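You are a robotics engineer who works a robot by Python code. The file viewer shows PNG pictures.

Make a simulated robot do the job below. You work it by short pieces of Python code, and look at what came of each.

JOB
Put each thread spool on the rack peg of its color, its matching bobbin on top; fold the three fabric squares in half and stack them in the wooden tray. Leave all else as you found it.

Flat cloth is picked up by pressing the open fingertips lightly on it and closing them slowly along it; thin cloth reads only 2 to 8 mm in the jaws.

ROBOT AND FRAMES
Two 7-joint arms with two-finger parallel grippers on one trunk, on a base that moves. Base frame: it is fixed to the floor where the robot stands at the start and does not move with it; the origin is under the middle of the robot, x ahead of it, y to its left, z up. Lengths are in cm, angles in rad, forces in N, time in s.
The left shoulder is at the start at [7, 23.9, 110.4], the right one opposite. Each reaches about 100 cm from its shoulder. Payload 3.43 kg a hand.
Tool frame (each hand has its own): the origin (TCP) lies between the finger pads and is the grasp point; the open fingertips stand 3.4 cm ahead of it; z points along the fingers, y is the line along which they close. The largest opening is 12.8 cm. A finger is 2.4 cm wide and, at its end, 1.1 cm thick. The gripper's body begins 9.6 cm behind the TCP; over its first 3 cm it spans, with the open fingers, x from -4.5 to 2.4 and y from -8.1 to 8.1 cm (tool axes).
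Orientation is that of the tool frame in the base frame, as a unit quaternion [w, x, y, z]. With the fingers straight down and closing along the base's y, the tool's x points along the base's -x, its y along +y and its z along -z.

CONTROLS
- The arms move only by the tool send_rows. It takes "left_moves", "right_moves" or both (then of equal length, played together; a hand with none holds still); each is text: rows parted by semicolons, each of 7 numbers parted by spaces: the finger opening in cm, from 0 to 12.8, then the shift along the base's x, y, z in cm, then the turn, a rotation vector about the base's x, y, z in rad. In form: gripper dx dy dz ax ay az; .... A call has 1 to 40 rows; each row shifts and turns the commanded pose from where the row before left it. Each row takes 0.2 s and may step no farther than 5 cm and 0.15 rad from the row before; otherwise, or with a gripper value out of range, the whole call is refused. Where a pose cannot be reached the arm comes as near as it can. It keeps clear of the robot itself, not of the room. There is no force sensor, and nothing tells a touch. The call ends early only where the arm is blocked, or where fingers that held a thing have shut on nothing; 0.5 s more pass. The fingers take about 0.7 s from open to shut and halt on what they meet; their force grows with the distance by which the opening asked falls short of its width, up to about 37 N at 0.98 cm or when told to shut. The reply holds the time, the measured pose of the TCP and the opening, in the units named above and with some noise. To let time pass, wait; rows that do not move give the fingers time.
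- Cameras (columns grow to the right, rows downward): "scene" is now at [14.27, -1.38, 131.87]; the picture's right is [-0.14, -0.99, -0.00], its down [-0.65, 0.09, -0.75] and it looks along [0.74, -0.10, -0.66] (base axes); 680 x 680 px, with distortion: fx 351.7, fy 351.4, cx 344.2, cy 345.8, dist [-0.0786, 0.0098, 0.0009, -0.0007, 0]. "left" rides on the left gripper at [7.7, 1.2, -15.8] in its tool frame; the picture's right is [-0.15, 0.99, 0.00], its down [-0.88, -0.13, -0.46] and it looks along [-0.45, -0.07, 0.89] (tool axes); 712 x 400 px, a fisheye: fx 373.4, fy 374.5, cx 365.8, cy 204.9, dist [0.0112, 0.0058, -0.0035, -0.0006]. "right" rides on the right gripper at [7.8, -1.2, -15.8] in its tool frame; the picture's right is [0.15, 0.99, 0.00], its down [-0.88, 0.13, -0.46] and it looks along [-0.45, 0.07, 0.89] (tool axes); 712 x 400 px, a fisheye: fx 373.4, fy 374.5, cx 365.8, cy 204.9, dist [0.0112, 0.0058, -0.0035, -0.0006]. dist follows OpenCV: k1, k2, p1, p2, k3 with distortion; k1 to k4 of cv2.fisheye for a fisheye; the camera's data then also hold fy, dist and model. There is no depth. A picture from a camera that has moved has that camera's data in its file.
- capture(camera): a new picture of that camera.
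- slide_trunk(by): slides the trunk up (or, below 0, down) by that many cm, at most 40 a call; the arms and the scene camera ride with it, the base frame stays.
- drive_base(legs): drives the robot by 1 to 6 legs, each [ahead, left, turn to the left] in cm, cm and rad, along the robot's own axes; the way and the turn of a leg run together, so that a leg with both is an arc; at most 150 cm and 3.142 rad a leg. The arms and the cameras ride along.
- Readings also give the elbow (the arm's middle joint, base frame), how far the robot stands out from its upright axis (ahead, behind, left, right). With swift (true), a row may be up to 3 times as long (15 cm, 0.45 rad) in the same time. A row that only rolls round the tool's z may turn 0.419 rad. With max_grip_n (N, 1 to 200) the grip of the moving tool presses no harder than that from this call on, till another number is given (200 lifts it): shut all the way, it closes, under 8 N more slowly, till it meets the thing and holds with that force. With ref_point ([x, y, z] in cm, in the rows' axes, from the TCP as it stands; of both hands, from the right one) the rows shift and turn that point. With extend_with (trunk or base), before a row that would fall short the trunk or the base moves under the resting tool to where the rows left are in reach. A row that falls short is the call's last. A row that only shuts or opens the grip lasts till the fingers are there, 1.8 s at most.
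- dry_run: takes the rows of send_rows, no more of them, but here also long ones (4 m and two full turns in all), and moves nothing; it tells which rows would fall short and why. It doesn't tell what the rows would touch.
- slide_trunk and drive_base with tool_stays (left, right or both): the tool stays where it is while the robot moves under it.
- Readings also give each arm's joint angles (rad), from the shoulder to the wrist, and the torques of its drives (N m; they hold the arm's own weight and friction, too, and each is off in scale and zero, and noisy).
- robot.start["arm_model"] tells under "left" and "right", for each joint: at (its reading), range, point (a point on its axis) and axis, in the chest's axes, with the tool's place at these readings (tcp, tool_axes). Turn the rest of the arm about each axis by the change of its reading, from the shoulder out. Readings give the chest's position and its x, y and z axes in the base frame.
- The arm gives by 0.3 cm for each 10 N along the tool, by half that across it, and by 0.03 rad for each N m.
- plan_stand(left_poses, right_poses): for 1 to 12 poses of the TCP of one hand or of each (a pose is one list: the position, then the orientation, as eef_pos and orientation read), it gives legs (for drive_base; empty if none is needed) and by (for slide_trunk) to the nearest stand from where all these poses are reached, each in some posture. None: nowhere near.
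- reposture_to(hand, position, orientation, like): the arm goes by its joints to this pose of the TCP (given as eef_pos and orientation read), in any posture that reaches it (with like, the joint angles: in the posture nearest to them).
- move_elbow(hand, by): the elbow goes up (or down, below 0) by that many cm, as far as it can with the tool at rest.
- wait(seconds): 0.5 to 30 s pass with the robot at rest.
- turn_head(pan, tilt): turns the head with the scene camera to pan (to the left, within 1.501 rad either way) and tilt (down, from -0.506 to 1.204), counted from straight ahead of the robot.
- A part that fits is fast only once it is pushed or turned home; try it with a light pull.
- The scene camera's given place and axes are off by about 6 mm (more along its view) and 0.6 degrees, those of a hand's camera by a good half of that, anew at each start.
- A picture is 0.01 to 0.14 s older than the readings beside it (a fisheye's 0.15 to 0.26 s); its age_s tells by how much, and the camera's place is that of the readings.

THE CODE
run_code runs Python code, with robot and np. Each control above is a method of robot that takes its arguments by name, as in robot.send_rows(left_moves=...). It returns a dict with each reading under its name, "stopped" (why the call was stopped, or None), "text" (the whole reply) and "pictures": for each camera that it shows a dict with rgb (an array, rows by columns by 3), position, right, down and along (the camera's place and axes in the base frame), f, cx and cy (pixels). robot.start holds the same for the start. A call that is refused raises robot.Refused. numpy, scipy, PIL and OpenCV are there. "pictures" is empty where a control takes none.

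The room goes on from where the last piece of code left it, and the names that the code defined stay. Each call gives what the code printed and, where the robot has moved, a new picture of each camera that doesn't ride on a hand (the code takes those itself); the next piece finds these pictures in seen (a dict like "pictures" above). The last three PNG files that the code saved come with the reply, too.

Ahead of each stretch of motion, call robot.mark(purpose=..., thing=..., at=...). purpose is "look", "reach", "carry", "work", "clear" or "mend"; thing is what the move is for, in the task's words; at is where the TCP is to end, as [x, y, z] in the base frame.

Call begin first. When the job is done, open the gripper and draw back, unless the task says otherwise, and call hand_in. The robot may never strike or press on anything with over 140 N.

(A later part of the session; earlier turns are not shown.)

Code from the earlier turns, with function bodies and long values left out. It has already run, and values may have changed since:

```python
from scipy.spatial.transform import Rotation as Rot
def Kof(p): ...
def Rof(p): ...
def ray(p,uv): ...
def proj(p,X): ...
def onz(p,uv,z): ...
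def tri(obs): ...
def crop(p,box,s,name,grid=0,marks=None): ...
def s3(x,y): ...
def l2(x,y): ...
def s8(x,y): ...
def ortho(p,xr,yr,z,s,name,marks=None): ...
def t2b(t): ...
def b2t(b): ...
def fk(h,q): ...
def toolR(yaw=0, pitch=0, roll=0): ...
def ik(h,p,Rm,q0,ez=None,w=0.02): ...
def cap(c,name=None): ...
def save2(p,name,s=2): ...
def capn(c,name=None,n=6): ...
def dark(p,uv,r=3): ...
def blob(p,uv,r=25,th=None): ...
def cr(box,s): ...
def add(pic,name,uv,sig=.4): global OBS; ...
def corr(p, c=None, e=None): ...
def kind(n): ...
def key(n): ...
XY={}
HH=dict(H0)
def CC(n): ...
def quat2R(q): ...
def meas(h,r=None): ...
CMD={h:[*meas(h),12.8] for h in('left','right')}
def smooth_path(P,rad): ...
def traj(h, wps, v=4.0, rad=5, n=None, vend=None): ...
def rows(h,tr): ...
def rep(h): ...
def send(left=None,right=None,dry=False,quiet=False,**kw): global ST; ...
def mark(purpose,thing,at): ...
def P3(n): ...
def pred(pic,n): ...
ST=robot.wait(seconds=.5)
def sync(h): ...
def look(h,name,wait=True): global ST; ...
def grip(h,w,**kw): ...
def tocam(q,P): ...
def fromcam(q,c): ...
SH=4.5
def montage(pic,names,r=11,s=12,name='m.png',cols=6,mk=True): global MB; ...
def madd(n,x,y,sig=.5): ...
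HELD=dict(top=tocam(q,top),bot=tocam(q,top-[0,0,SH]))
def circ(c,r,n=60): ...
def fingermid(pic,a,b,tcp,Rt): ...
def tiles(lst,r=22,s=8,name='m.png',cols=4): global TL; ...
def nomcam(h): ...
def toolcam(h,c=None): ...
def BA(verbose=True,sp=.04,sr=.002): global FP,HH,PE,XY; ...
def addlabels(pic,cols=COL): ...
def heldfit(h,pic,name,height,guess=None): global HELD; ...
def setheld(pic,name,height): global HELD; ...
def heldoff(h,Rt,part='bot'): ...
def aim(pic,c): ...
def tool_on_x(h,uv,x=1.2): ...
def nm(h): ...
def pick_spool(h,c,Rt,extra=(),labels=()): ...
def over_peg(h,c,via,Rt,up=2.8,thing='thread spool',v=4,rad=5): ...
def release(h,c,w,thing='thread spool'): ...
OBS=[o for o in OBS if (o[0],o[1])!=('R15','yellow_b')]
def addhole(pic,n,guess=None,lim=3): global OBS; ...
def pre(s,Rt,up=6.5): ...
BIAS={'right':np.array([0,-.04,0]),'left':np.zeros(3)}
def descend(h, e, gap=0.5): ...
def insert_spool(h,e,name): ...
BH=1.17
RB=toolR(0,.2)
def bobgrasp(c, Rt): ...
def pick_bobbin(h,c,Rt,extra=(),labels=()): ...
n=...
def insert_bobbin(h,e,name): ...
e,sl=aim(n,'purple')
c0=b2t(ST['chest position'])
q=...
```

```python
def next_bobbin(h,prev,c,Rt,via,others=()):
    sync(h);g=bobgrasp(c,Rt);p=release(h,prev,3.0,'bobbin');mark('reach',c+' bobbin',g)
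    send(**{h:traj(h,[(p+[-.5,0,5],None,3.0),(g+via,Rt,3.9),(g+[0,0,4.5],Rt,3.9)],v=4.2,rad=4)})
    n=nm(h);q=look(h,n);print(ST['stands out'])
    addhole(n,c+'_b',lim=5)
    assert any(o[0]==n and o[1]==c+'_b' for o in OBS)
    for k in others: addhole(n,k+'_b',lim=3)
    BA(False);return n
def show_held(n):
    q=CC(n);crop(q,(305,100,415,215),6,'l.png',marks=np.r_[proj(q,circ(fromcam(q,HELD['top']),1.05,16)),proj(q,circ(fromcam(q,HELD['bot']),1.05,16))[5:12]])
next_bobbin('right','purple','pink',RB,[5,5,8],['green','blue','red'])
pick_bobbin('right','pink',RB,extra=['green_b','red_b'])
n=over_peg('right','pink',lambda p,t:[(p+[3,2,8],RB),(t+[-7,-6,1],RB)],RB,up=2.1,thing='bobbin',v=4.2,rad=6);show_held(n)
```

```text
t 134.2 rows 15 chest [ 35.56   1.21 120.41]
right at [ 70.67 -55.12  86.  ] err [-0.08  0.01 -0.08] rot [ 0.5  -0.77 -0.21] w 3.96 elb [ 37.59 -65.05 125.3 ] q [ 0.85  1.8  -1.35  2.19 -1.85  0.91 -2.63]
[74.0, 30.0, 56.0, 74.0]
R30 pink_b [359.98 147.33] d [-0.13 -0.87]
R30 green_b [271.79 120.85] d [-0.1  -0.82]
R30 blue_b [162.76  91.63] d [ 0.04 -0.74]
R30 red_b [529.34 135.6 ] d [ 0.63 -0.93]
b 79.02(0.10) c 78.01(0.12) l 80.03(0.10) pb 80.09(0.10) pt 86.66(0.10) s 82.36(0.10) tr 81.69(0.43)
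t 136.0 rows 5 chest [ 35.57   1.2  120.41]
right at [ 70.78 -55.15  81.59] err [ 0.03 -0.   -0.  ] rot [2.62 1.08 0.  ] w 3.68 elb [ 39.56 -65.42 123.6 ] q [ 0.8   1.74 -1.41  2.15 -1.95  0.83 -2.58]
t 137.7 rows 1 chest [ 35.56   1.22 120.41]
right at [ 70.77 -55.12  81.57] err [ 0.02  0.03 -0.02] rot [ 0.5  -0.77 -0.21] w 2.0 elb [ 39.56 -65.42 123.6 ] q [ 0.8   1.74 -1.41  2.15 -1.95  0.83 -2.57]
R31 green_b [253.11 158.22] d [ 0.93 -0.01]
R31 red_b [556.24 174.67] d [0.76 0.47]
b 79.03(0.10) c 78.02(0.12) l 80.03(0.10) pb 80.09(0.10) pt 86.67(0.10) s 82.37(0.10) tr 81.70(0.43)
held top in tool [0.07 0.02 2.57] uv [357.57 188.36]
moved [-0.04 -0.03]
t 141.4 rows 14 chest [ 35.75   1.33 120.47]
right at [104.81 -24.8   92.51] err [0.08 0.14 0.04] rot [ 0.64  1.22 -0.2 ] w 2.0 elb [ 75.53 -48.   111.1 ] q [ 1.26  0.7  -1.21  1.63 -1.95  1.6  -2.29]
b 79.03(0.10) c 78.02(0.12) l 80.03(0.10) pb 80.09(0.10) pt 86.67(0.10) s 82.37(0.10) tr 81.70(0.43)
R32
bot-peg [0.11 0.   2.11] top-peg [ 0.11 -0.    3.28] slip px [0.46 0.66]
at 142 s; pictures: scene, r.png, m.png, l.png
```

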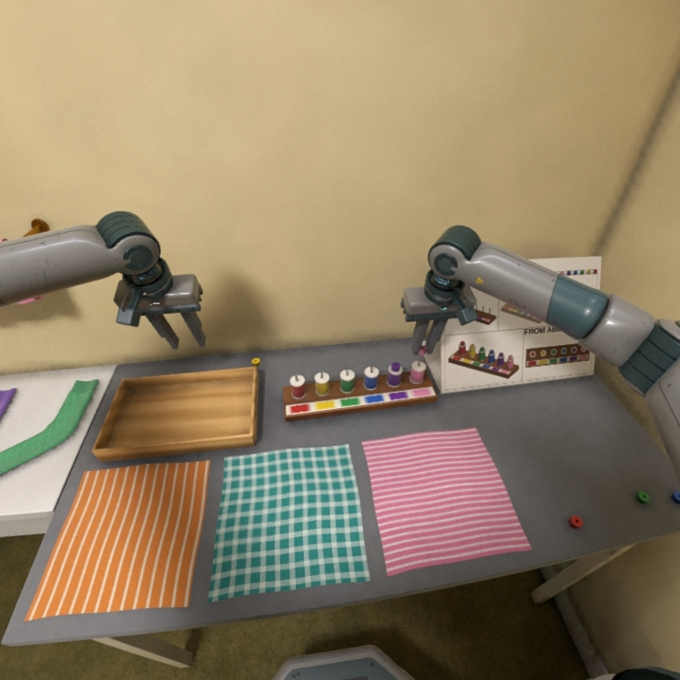

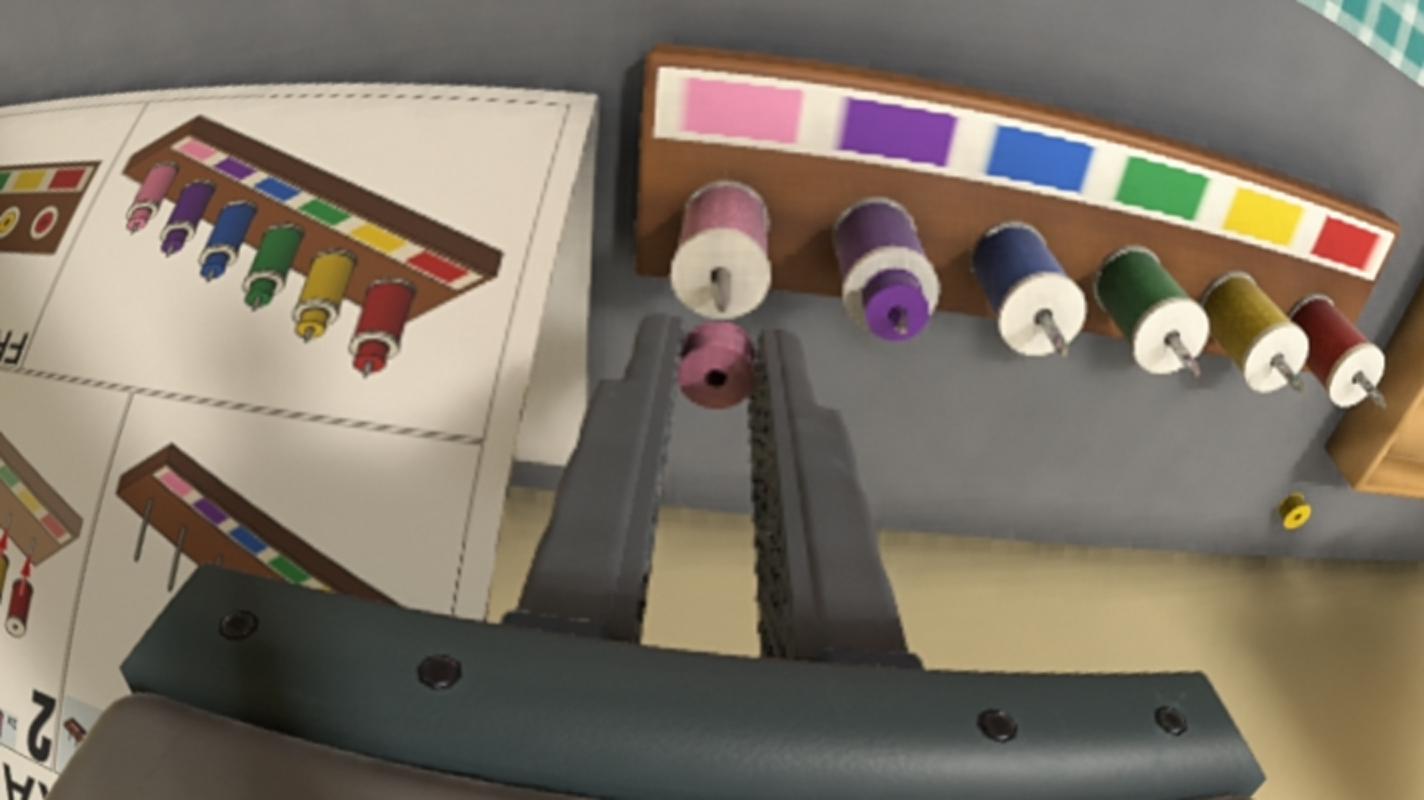

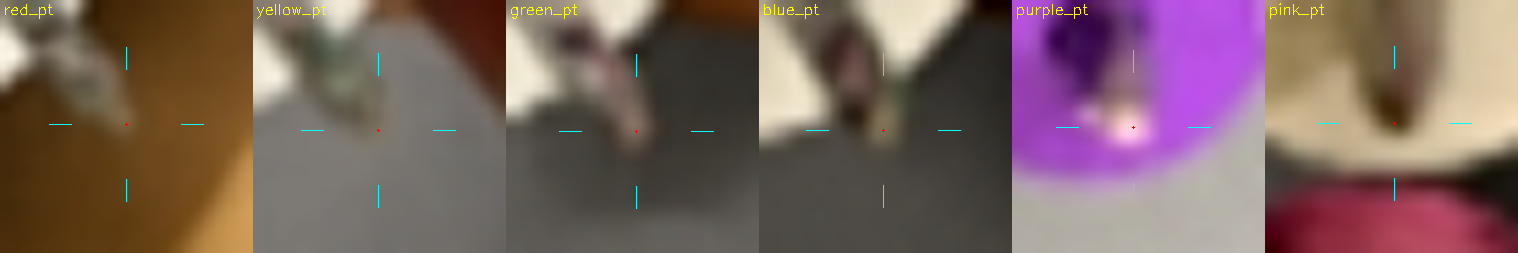

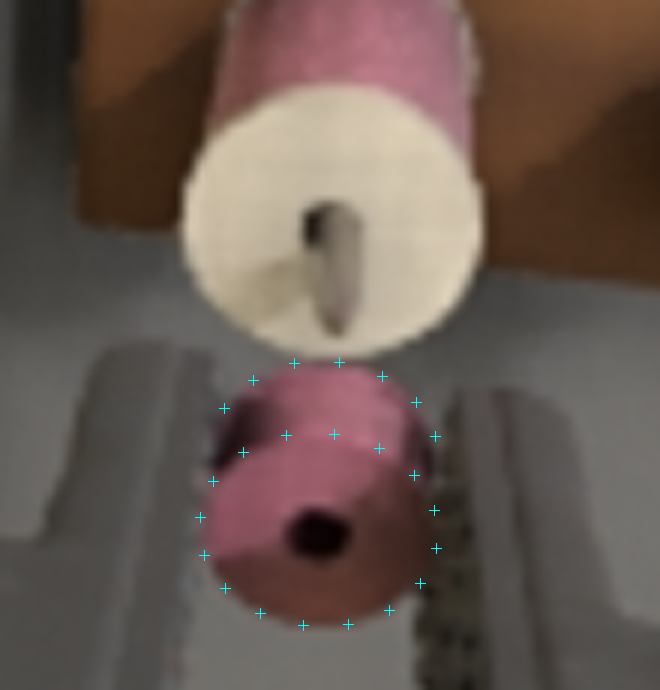

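```python
e,sl=aim(n,'pink')
print(insert_bobbin('right',e,nm('right')))
```

```text
bot-peg [0.11 0.   2.11] top-peg [ 0.11 -0.    3.28] slip px [0.46 0.66]
slip [0.42 0.63]
t 144.7 rows 4 chest [ 35.75   1.33 120.47]
right at [104.63 -24.89  88.41] err [0.02 0.03 0.01] rot [ 0.64  1.22 -0.2 ] w 2.0 elb [ 74.92 -48.02 109.2 ] q [ 1.21  0.7  -1.23  1.62 -2.    1.54 -2.3 ]
True
at 145 s; pictures: scene, l2.png
```

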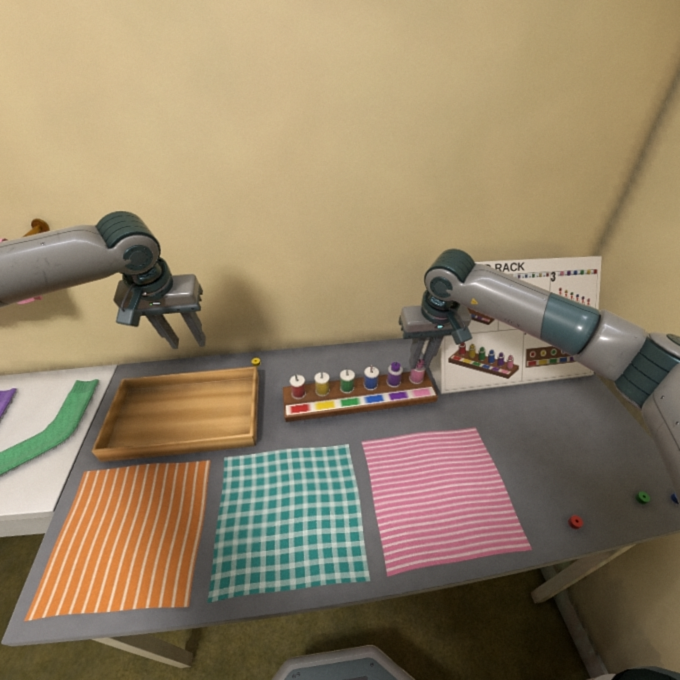

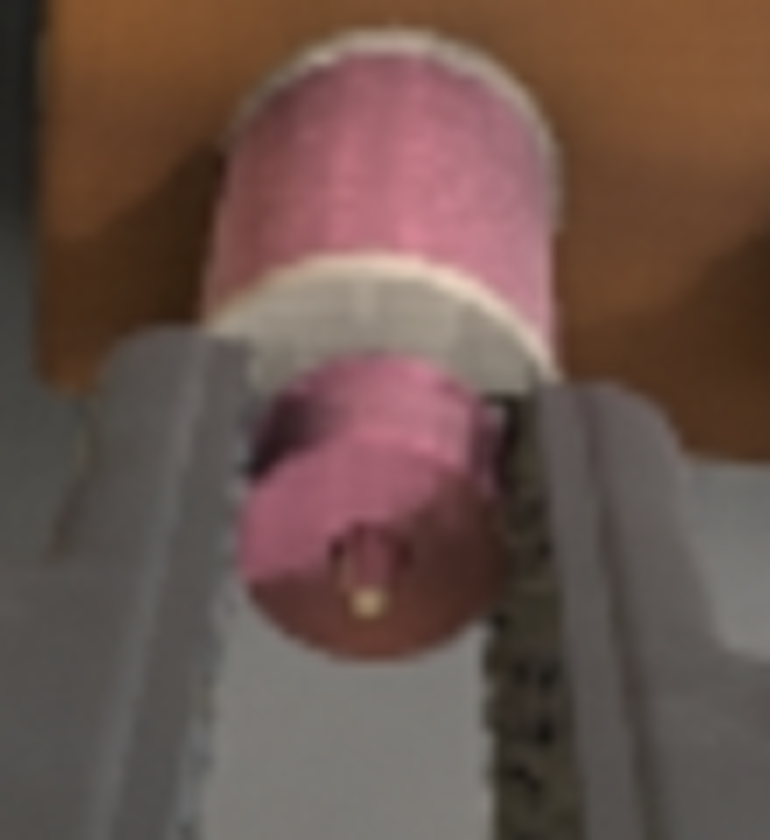

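```python
RG=toolR(-.25,.2)
next_bobbin('right','pink','green',RG,[5,6,8],['blue','red'])
pick_bobbin('right','green',RG,extra=['blue_b'])
n=over_peg('right','green',lambda p,t:[(p+[3,2,8],RG),(t+[-7,-8,1],RB)],RB,up=2.1,thing='bobbin',v=4.2,rad=6);show_held(n)
```

```text
t 149.5 rows 15 chest [ 35.54   1.2  120.46]
right at [ 69.73 -60.7   86.01] err [ 0.06 -0.04 -0.09] rot [-2.46  1.76  2.05] w 3.88 elb [ 36.11 -64.75 126.2 ] q [ 0.88  1.84 -1.4   2.09 -1.81  0.89 -2.52]
[74.0, 30.0, 56.0, 73.0]
R34 green_b [361.52 146.07] d [-0.04 -0.42]
R34 blue_b [244.21 137.86] d [-0.21 -0.55]
R34 red_b [604.96 112.18] d [ 0.19 -0.47]
b 79.03(0.10) c 78.02(0.12) l 80.03(0.10) pb 80.09(0.10) pt 86.67(0.10) s 82.37(0.10) tr 81.70(0.43)
t 151.6 rows 5 chest [ 35.54   1.2  120.46]
right at [ 69.63 -60.69  81.65] err [-0.02 -0.04  0.05] rot [-2.04  3.91  2.15] w 3.6 elb [ 37.97 -65.2  124.7 ] q [ 0.84  1.78 -1.46  2.05 -1.9   0.8  -2.46]
t 153.2 rows 1 chest [ 35.54   1.2  120.46]
right at [ 69.64 -60.67  81.63] err [-0.02 -0.02  0.03] rot [1.87 3.15 2.55] w 2.0 elb [ 37.97 -65.2  124.7 ] q [ 0.83  1.78 -1.46  2.05 -1.89  0.8  -2.47]
R35 blue_b [221.73 177.81] d [ 0.06 -0.68]
b 79.03(0.10) c 78.02(0.12) l 80.04(0.10) pb 80.10(0.10) pt 86.67(0.10) s 82.38(0.10) tr 81.70(0.43)
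held top in tool [-0.01  0.01  2.67] uv [357.22 188.92]
moved [ 0.03 -0.06]
t 158.4 rows 19 chest [ 35.77   1.41 120.46]
right at [103.93  -8.08  92.6 ] err [-0.08  0.03  0.04] rot [-1.82 -2.6   1.56] w 2.0 elb [ 81.4  -36.69 110.2 ] q [ 1.29  0.4  -1.26  1.59 -2.02  1.68 -2.05]
b 79.03(0.10) c 78.02(0.12) l 80.04(0.10) pb 80.10(0.10) pt 86.67(0.10) s 82.38(0.10) tr 81.70(0.43)
R36
bot-peg [-0.05 -0.06  2.14] top-peg [-0.05 -0.05  3.31] slip px [0.92 0.61]
at 159 s; pictures: scene, r.png, m.png, l.png
```

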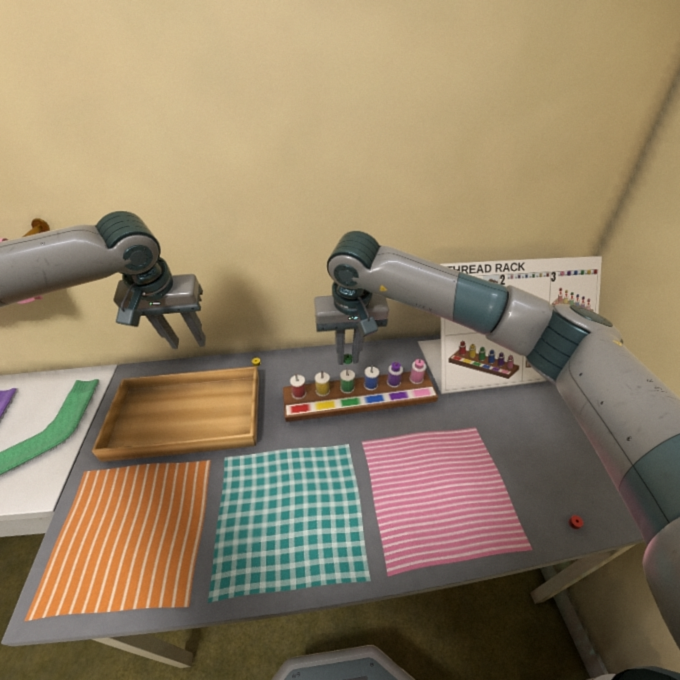

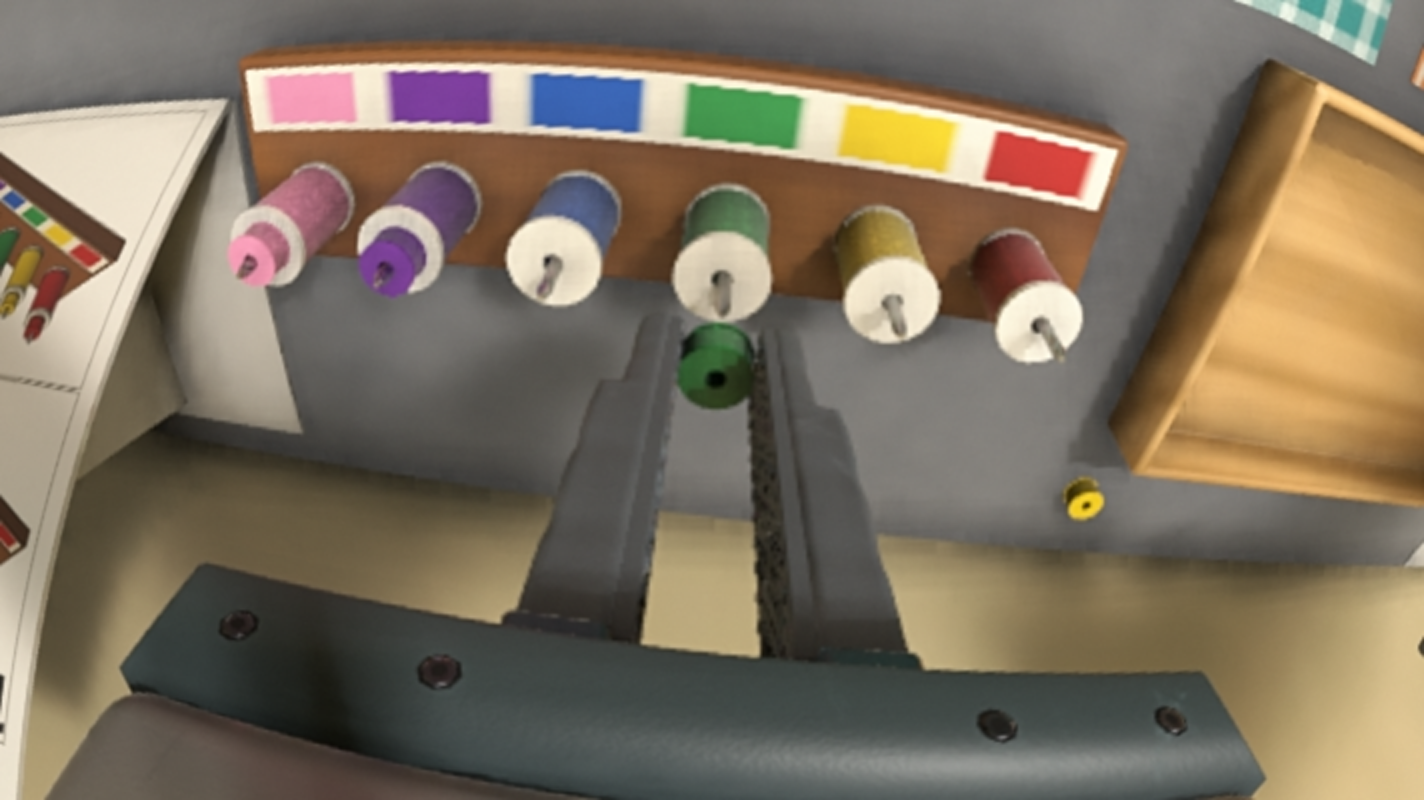

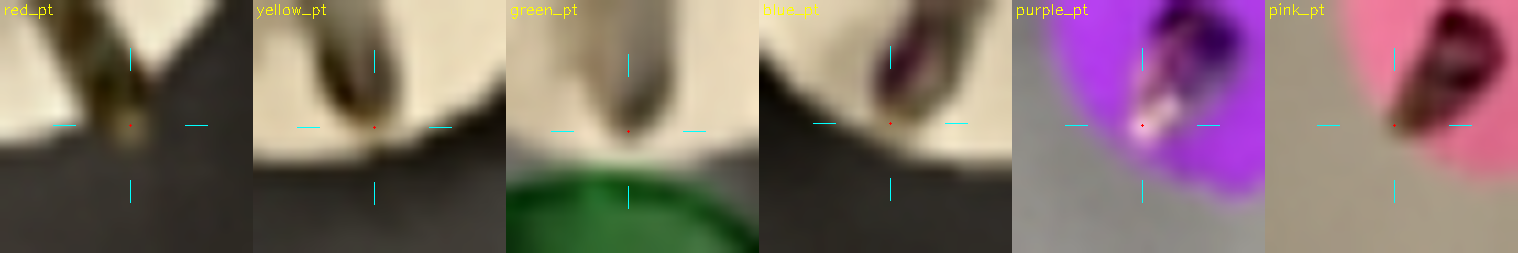

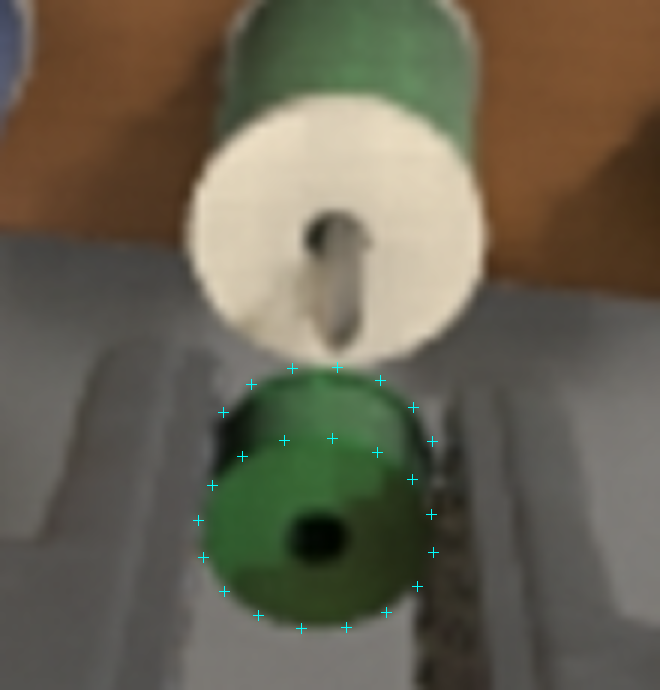

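```python
e,sl=aim(n,'green');HELD['uv']=HELD['uv']+[.92,.61]
print(insert_bobbin('right',e,nm('right')))
```

```text
bot-peg [-0.05 -0.06  2.14] top-peg [-0.05 -0.05  3.31] slip px [0.92 0.61]
slip [ 0.   -0.02]
t 161.9 rows 4 chest [ 35.77   1.41 120.46]
right at [104.01  -8.07  88.45] err [-0.05 -0.03 -0.02] rot [-1.82 -2.6   1.56] w 2.0 elb [ 80.91 -36.62 108.2 ] q [ 1.24  0.4  -1.29  1.57 -2.06  1.62 -2.06]
True
at 162 s; pictures: scene, l2.png
```

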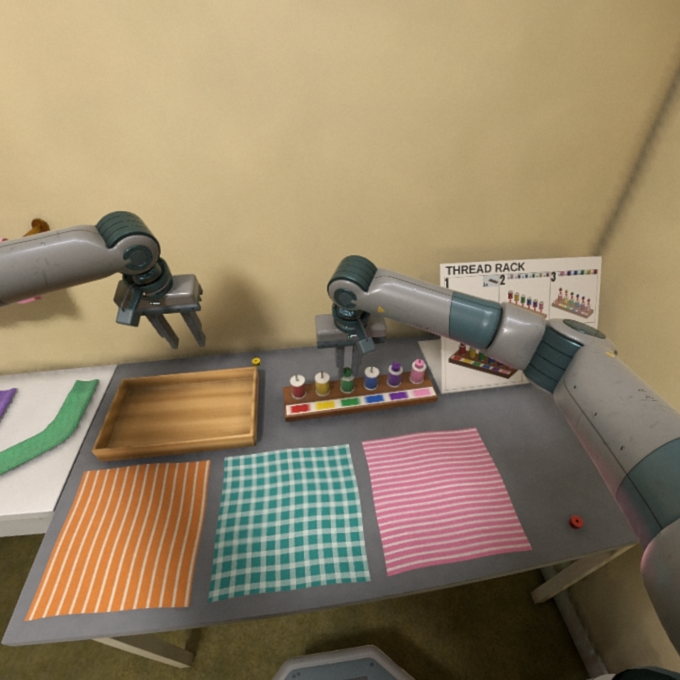

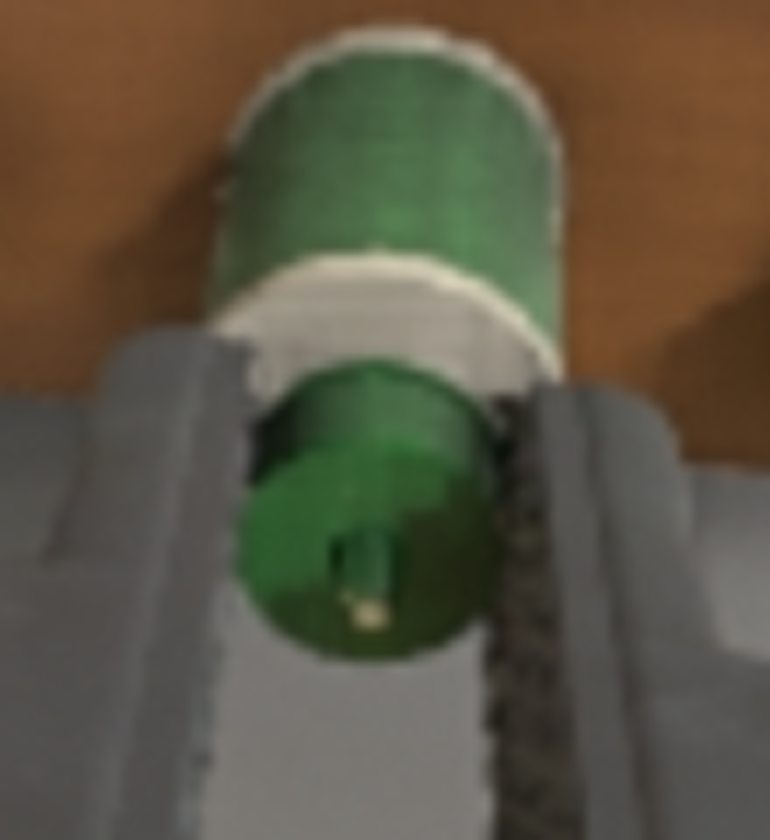

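```python
RG=toolR(-1.0,.2)
next_bobbin('right','green','blue',RG,[5,8,8])
pick_bobbin('right','blue',RG)
n=over_peg('right','blue',lambda p,t:[(p+[2,4,8],RG),(t+[-7,-8,1],RB)],RB,up=2.1,thing='bobbin',v=4.2,rad=6);show_held(n)
```

```text
t 167.6 rows 20 chest [ 35.54   1.19 120.3 ]
right at [ 68.52 -67.68  86.08] err [ 0.06  0.1  -0.02] rot [ 1.61  2.75 -2.21] w 3.88 elb [ 36.62 -64.72 126.6 ] q [ 0.81  1.84 -1.33  1.96 -1.81  0.97 -1.87]
[74.0, 30.0, 56.0, 73.0]
R38 blue_b [359.94 147.17] d [-0.56  0.28]
b 79.03(0.10) c 78.02(0.12) l 80.04(0.10) pb 80.10(0.10) pt 86.67(0.10) s 82.38(0.10) tr 81.70(0.43)
t 169.5 rows 5 chest [ 35.56   1.18 120.3 ]
right at [ 68.46 -67.81  81.62] err [ 0.01 -0.03  0.01] rot [ 2.68  4.43 -2.29] w 3.56 elb [ 38.48 -65.17 124.9 ] q [ 0.77  1.78 -1.4   1.92 -1.87  0.88 -1.82]
t 171.1 rows 1 chest [ 35.54   1.19 120.31]
right at [ 68.44 -67.8   81.6 ] err [-0.01 -0.01 -0.01] rot [-2.81  3.21 -2.49] w 1.96 elb [ 38.48 -65.17 124.9 ] q [ 0.77  1.78 -1.4   1.92 -1.88  0.88 -1.81]
b 79.03(0.10) c 78.02(0.12) l 80.04(0.10) pb 80.10(0.10) pt 86.67(0.10) s 82.38(0.10) tr 81.70(0.43)
held top in tool [0.1  0.05 2.6 ] uv [358.06 187.88]
moved [-0.06 -0.03]
t 175.6 rows 19 chest [ 35.76   1.37 120.39]
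right at [104.33 -13.67  92.52] err [-0.    0.11  0.01] rot [-3.33  1.49 -0.59] w 1.96 elb [ 79.66 -40.59 109.8 ] q [ 1.27  0.5  -1.22  1.62 -2.01  1.68 -2.13]
b 79.03(0.10) c 78.02(0.12) l 80.04(0.10) pb 80.10(0.10) pt 86.67(0.09) s 82.38(0.10) tr 81.70(0.43)
R40
bot-peg [0.04 0.09 2.1 ] top-peg [0.04 0.09 3.27] slip px [0.57 0.64]
at 176 s; pictures: scene, r.png, m.png, l.png
```

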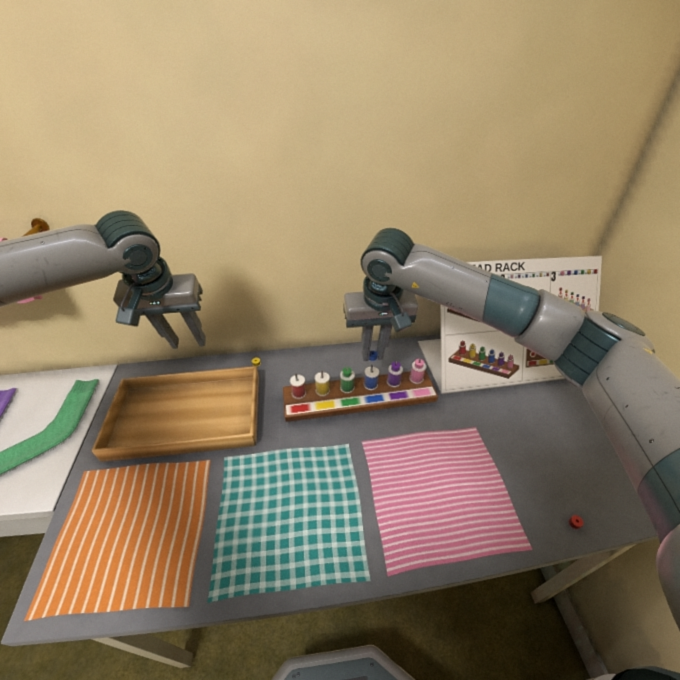

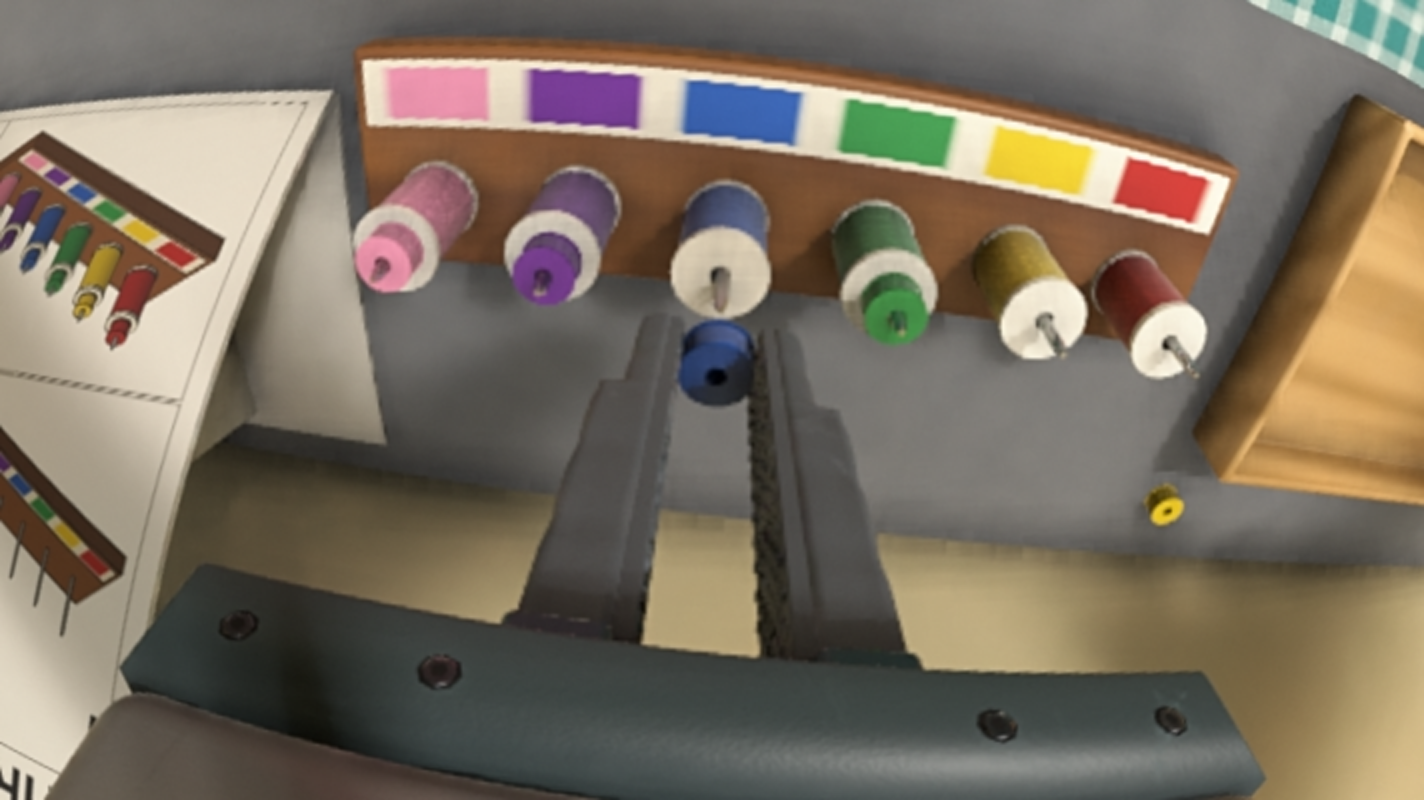

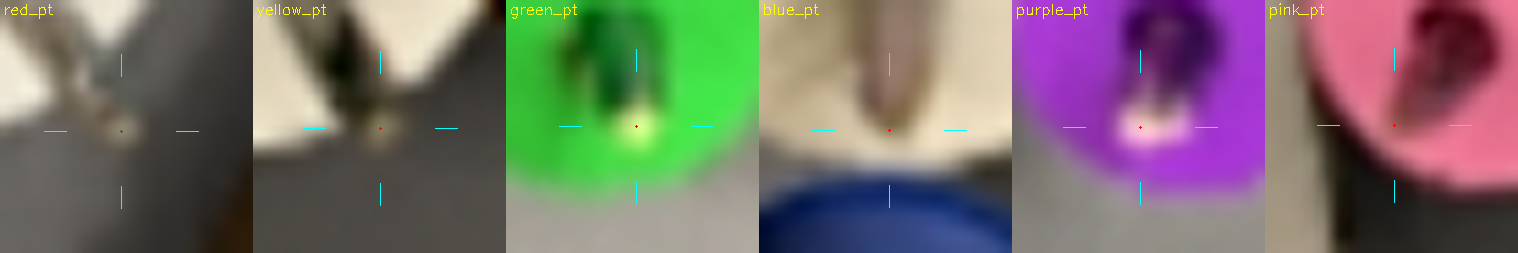

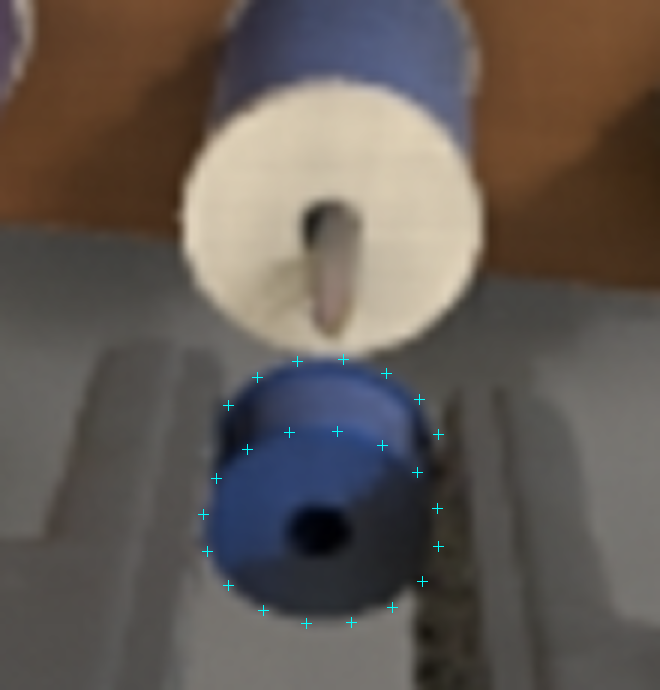

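```python
e,sl=aim(n,'blue');HELD['uv']=HELD['uv']+[.57,.64]
print(insert_bobbin('right',e,nm('right')))
g=bobgrasp('red',RB);p=CMD['right'][0]
_=send(right=traj('right',[(p+[-.5,0,5],None,3.0),(g+[7,1,8],RB,3.9),(g+[0,0,4.5],RB,3.9),(g,)],v=4.2,rad=4),dry=True)
```

```text
bot-peg [0.04 0.09 2.1 ] top-peg [0.04 0.09 3.27] slip px [0.57 0.64]
slip [-0.07 -0.03]
t 179.4 rows 4 chest [ 35.78   1.42 120.39]
right at [104.28 -13.74  88.43] err [-0.01  0.1  -0.03] rot [0.24 1.24 3.77] w 1.96 elb [ 79.04 -40.71 107.8 ] q [ 1.22  0.51 -1.25  1.61 -2.05  1.61 -2.14]
True
16 rows: every row is in reach
at 179 s; pictures: scene, l2.png
```

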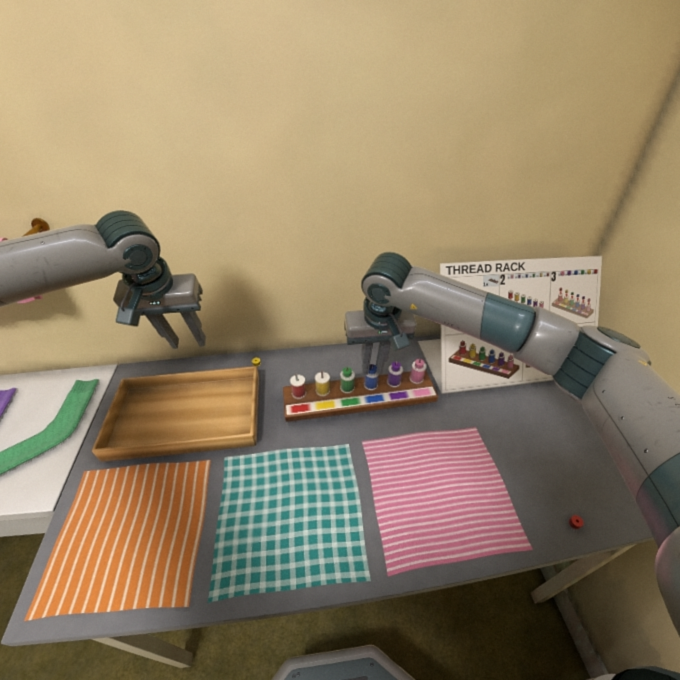

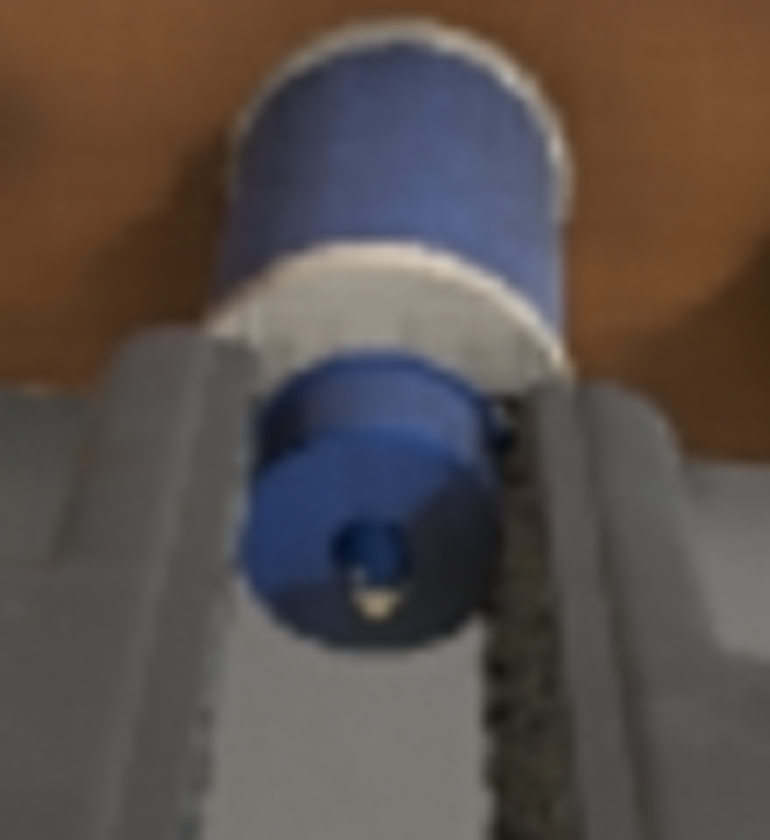

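```python
next_bobbin('right','blue','red',RB,[7,1,8])
pick_bobbin('right','red',RB)
n=over_peg('right','red',lambda p,t:[(p+[4,0,6],RB),(t+[-8,-8,1],RB)],RB,up=2.1,thing='bobbin',v=4.2,rad=6);show_held(n)
```

```text
t 184.4 rows 15 chest [ 35.56   1.23 120.39]
right at [ 68.   -44.68  86.09] err [ 0.11 -0.1  -0.01] rot [-2.94  1.46 -4.57] w 3.84 elb [ 40.46 -65.44 123.3 ] q [ 0.78  1.72 -1.3   2.48 -2.11  1.05 -2.21]
[74.0, 30.0, 56.0, 74.0]
R42 red_b [362.36 145.71] d [-0.4  -0.83]
b 79.03(0.10) c 78.02(0.12) l 80.04(0.10) pb 80.10(0.10) pt 86.68(0.09) s 82.38(0.10) tr 81.70(0.43)
t 186.4 rows 5 chest [ 35.57   1.22 120.39]
right at [ 67.88 -44.61  81.61] err [ 0.   -0.02  0.01] rot [-0.62  3.3  -6.34] w 3.56 elb [ 42.16 -65.57 121.3 ] q [ 0.72  1.66 -1.37  2.43 -2.24  0.99 -2.15]
t 188.3 rows 1 chest [ 35.56   1.23 120.39]
right at [ 67.84 -44.65  81.63] err [-0.04 -0.06  0.03] rot [-0.62  3.3  -6.34] w 2.0 elb [ 42.16 -65.57 121.4 ] q [ 0.71  1.66 -1.37  2.43 -2.24  0.99 -2.15]
b 79.03(0.10) c 78.02(0.12) l 80.04(0.10) pb 80.10(0.10) pt 86.68(0.09) s 82.38(0.10) tr 81.70(0.43)
held top in tool [-0.03  0.02  2.65] uv [357.35 189.59]
moved [-0.   -0.07]
t 193.3 rows 18 chest [ 35.78   1.46 120.54]
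right at [103.58   3.09  92.56] err [0.01 0.03 0.02] rot [-0.75  1.31 -6.35] w 2.0 elb [ 83.9  -27.24 111.6 ] q [ 1.34  0.18 -1.34  1.45 -2.01  1.66 -1.94]
b 79.03(0.10) c 78.02(0.11) l 80.04(0.10) pb 80.10(0.10) pt 86.68(0.09) s 82.38(0.10) tr 81.70(0.43)
R44
bot-peg [ 0.01 -0.07  2.1 ] top-peg [ 0.01 -0.07  3.27] slip px [0.87 0.62]
at 194 s; pictures: scene, r.png, m.png, l.png
```

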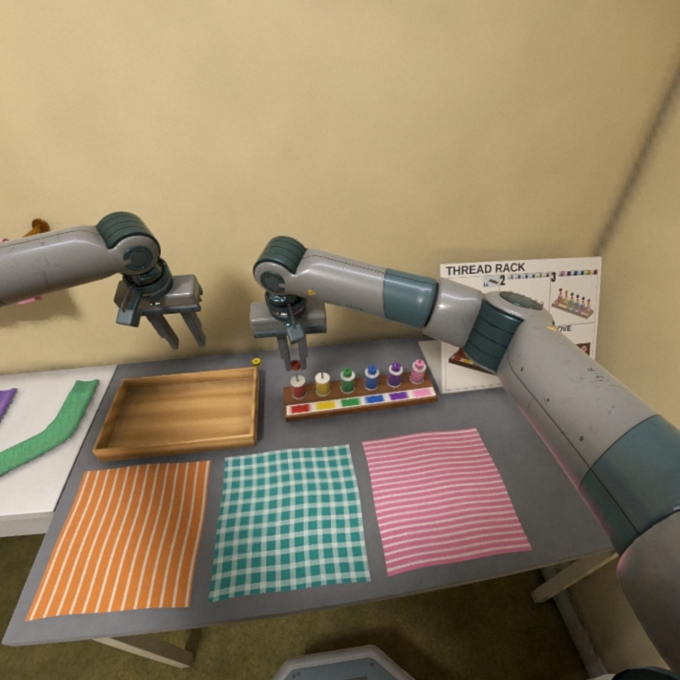

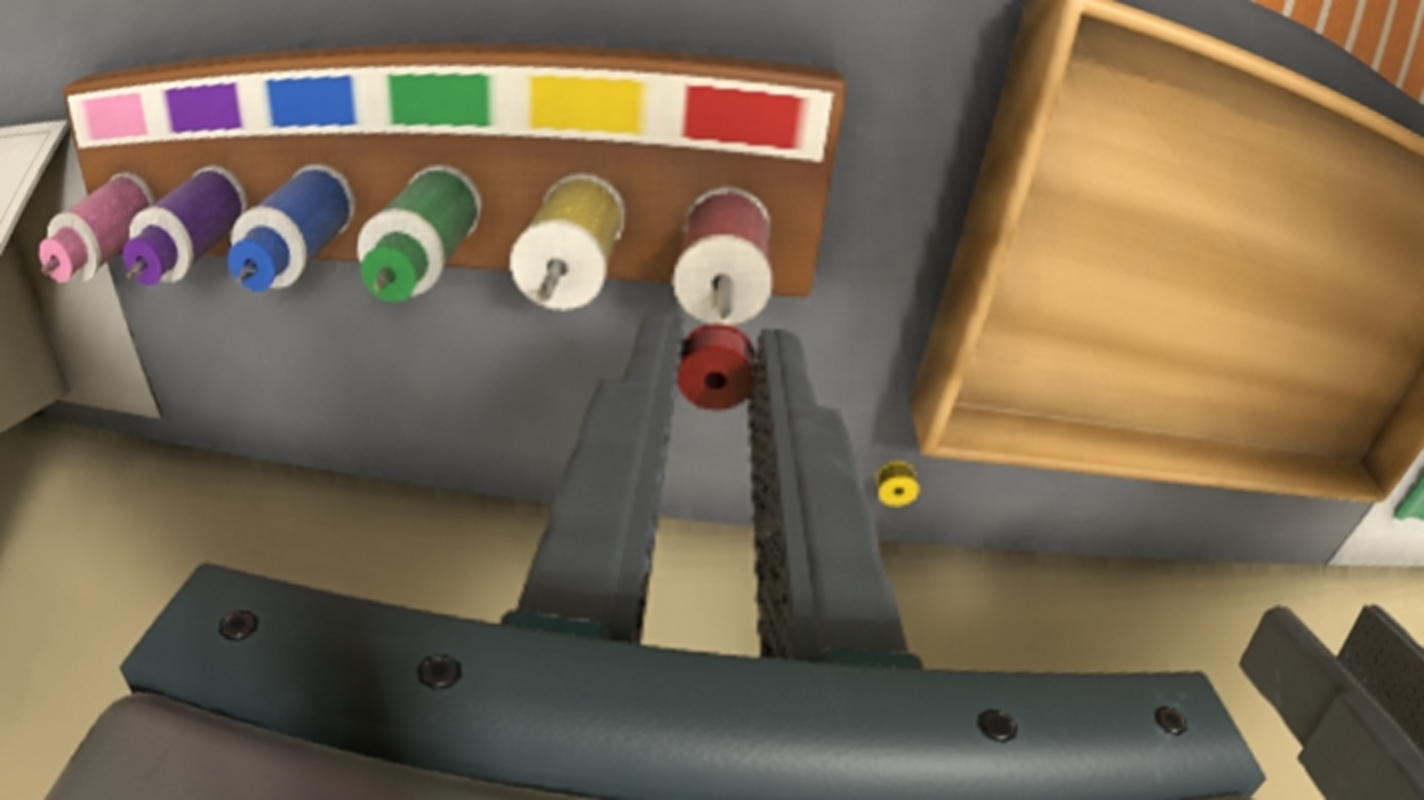

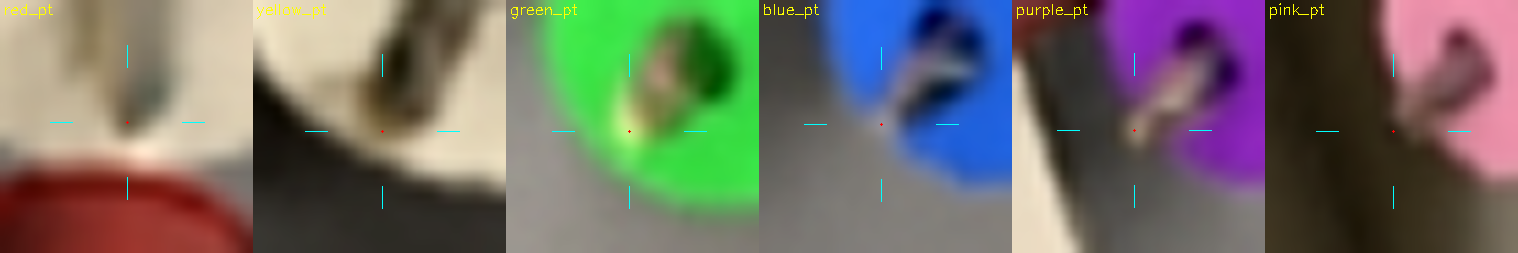

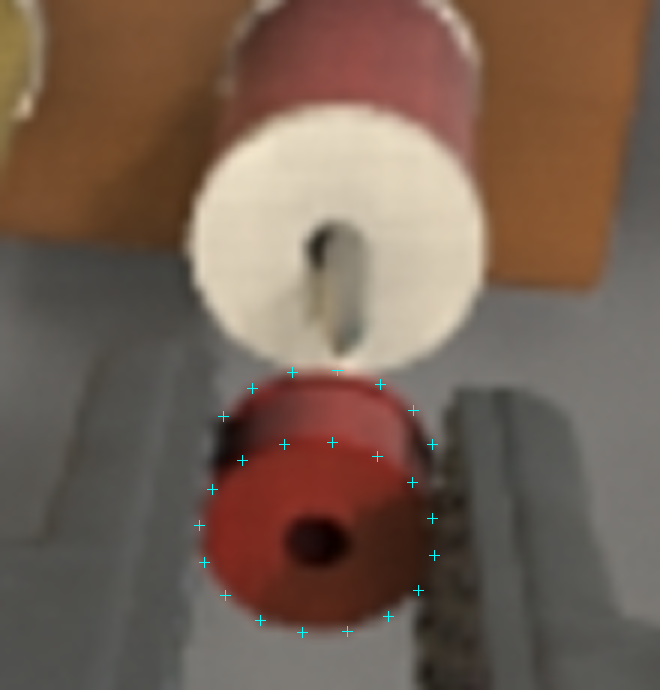

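```python
e,sl=aim(n,'red');HELD['uv']=HELD['uv']+[.87,.62]
print(insert_bobbin('right',e,nm('right')))
c0=b2t(ST['chest position'])
for pit in(.2,.25,.3):
    Rt=toolR(0,pit);g=bobgrasp('yellow',Rt)
    q,er,P=ik('left',g-c0,Rt,np.array(ST['left_joint angles']));print(pit,g,round(er,2),q,P[3]+c0)
for k in sorted(XY):
    if '_' not in k: print(k,XY[k])
RC=toolR(-np.pi/2,0)
def lean(a): return Rot.from_euler('y',-a).as_matrix()@RC
for h,p_,Rt in [('right',(78.4,-32,81.3),RC),('left',(78.4,-12,81.3),RC),('right',(78,-4,81.3),RC),('left',(78,16,81.3),RC),('right',(78,24,81.3),RC),('left',(78,44,81.3),RC),('right',(78,24,97),RC),('right',(108,18,96),lean(.2)),('left',(108,38,96),lean(.2)),('right',(96,18,83),lean(.5)),('left',(96,38,83),lean(.5))]:
    q0=np.array(ST[h+'_joint angles']);q0[6]+=1.57 if h=='right' else -1.57
    q,er,P=ik(h,np.array(p_)-c0,Rt,q0);print(h,p_,round(er,2),q,P[3]+c0)
```

```text
bot-peg [ 0.01 -0.07  2.1 ] top-peg [ 0.01 -0.07  3.27] slip px [0.87 0.62]
slip [0.   0.04]
t 196.7 rows 4 chest [ 35.78   1.46 120.53]
right at [103.56   3.15  88.53] err [0.   0.   0.05] rot [-2.6   3.43 -6.54] w 2.0 elb [ 83.32 -27.06 109.1 ] q [ 1.28  0.18 -1.36  1.43 -2.07  1.61 -1.95]
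True
0.2 [116.98  13.56  81.6 ] 0.0 [ 1.39  0.2  -1.7   0.83  1.42 -1.18  0.69] [ 84.3   30.78 112.72]
0.25 [116.82  13.56  81.63] 0.0 [ 1.4   0.23 -1.72  0.93  1.37 -1.13  0.77] [ 84.12  32.3  112.93]
0.3 [116.65  13.56  81.64] 0.0 [ 1.4   0.26 -1.74  1.01  1.32 -1.1   0.85] [ 83.92  33.59 113.1 ]
orFL [90.53 46.9 ]
orFR [90.5  21.63]
orNL [65.03 46.83]
orNR [65.03 21.77]
pinkFL [91.   -9.37]
pinkFR [ 91.15 -34.75]
pinkNL [65.64 -9.28]
pinkNR [ 65.68 -34.62]
tealFL [90.76 18.68]
tealFR [90.82 -6.58]
tealNL [65.33 18.78]
tealNR [65.35 -6.4 ]
trFL [112.36  44.62]
trFR [112.6   12.81]
trNL [92.6  44.33]
trNR [92.81 12.33]
right (78.4, -32, 81.3) 0.0 [ 1.05  1.15 -1.44  2.23 -1.95  1.43 -0.48] [ 60.49 -60.07 110.83]
left (78.4, -12, 81.3) 0.0 [ 1.35 -0.03 -1.78  1.76  1.32 -1.42  0.26] [ 83.93  20.86 110.68]
right (78, -4, 81.3) 0.0 [ 1.04  0.44 -1.44  2.15 -2.03  1.74  0.07] [ 77.32 -37.56 100.77]
left (78, 16, 81.3) 0.0 [ 1.36  0.65 -1.83  2.24  1.2  -1.38  0.08] [ 77.43  48.99 112.33]
right (78, 24, 81.3) 0.0 [ 1.06 -0.23 -1.47  1.51 -2.08  1.74  0.1 ] [ 78.4   -9.59 100.98]
left (78, 44, 81.3) 0.0 [ 1.45  1.31 -1.92  2.14  1.28 -1.21 -0.68] [ 55.99  66.2  117.78]
right (78, 24, 97) 0.0 [ 1.31 -0.26 -1.32  1.6  -1.83  1.89  0.21] [ 81.77  -8.19 110.94]
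right (108, 18, 96) 0.0 [ 1.44 -0.25 -1.32  0.8  -2.03  1.58 -0.57] [ 82.93  -8.84 116.27]
left (108, 38, 96) 0.0 [ 1.62  0.82 -1.7   1.44  1.5  -1.32 -0.94] [ 73.99  54.62 121.78]
right (96, 18, 83) 0.0 [ 1.16 -0.08 -1.54  1.5  -2.48  1.59 -0.02] [ 81.42 -15.66 103.97]
left (96, 38, 83) 0.0 [ 1.36  1.1  -1.8   2.01  0.81 -1.   -0.39] [ 64.11  62.22 115.26]
at 197 s; pictures: scene, l2.png
```

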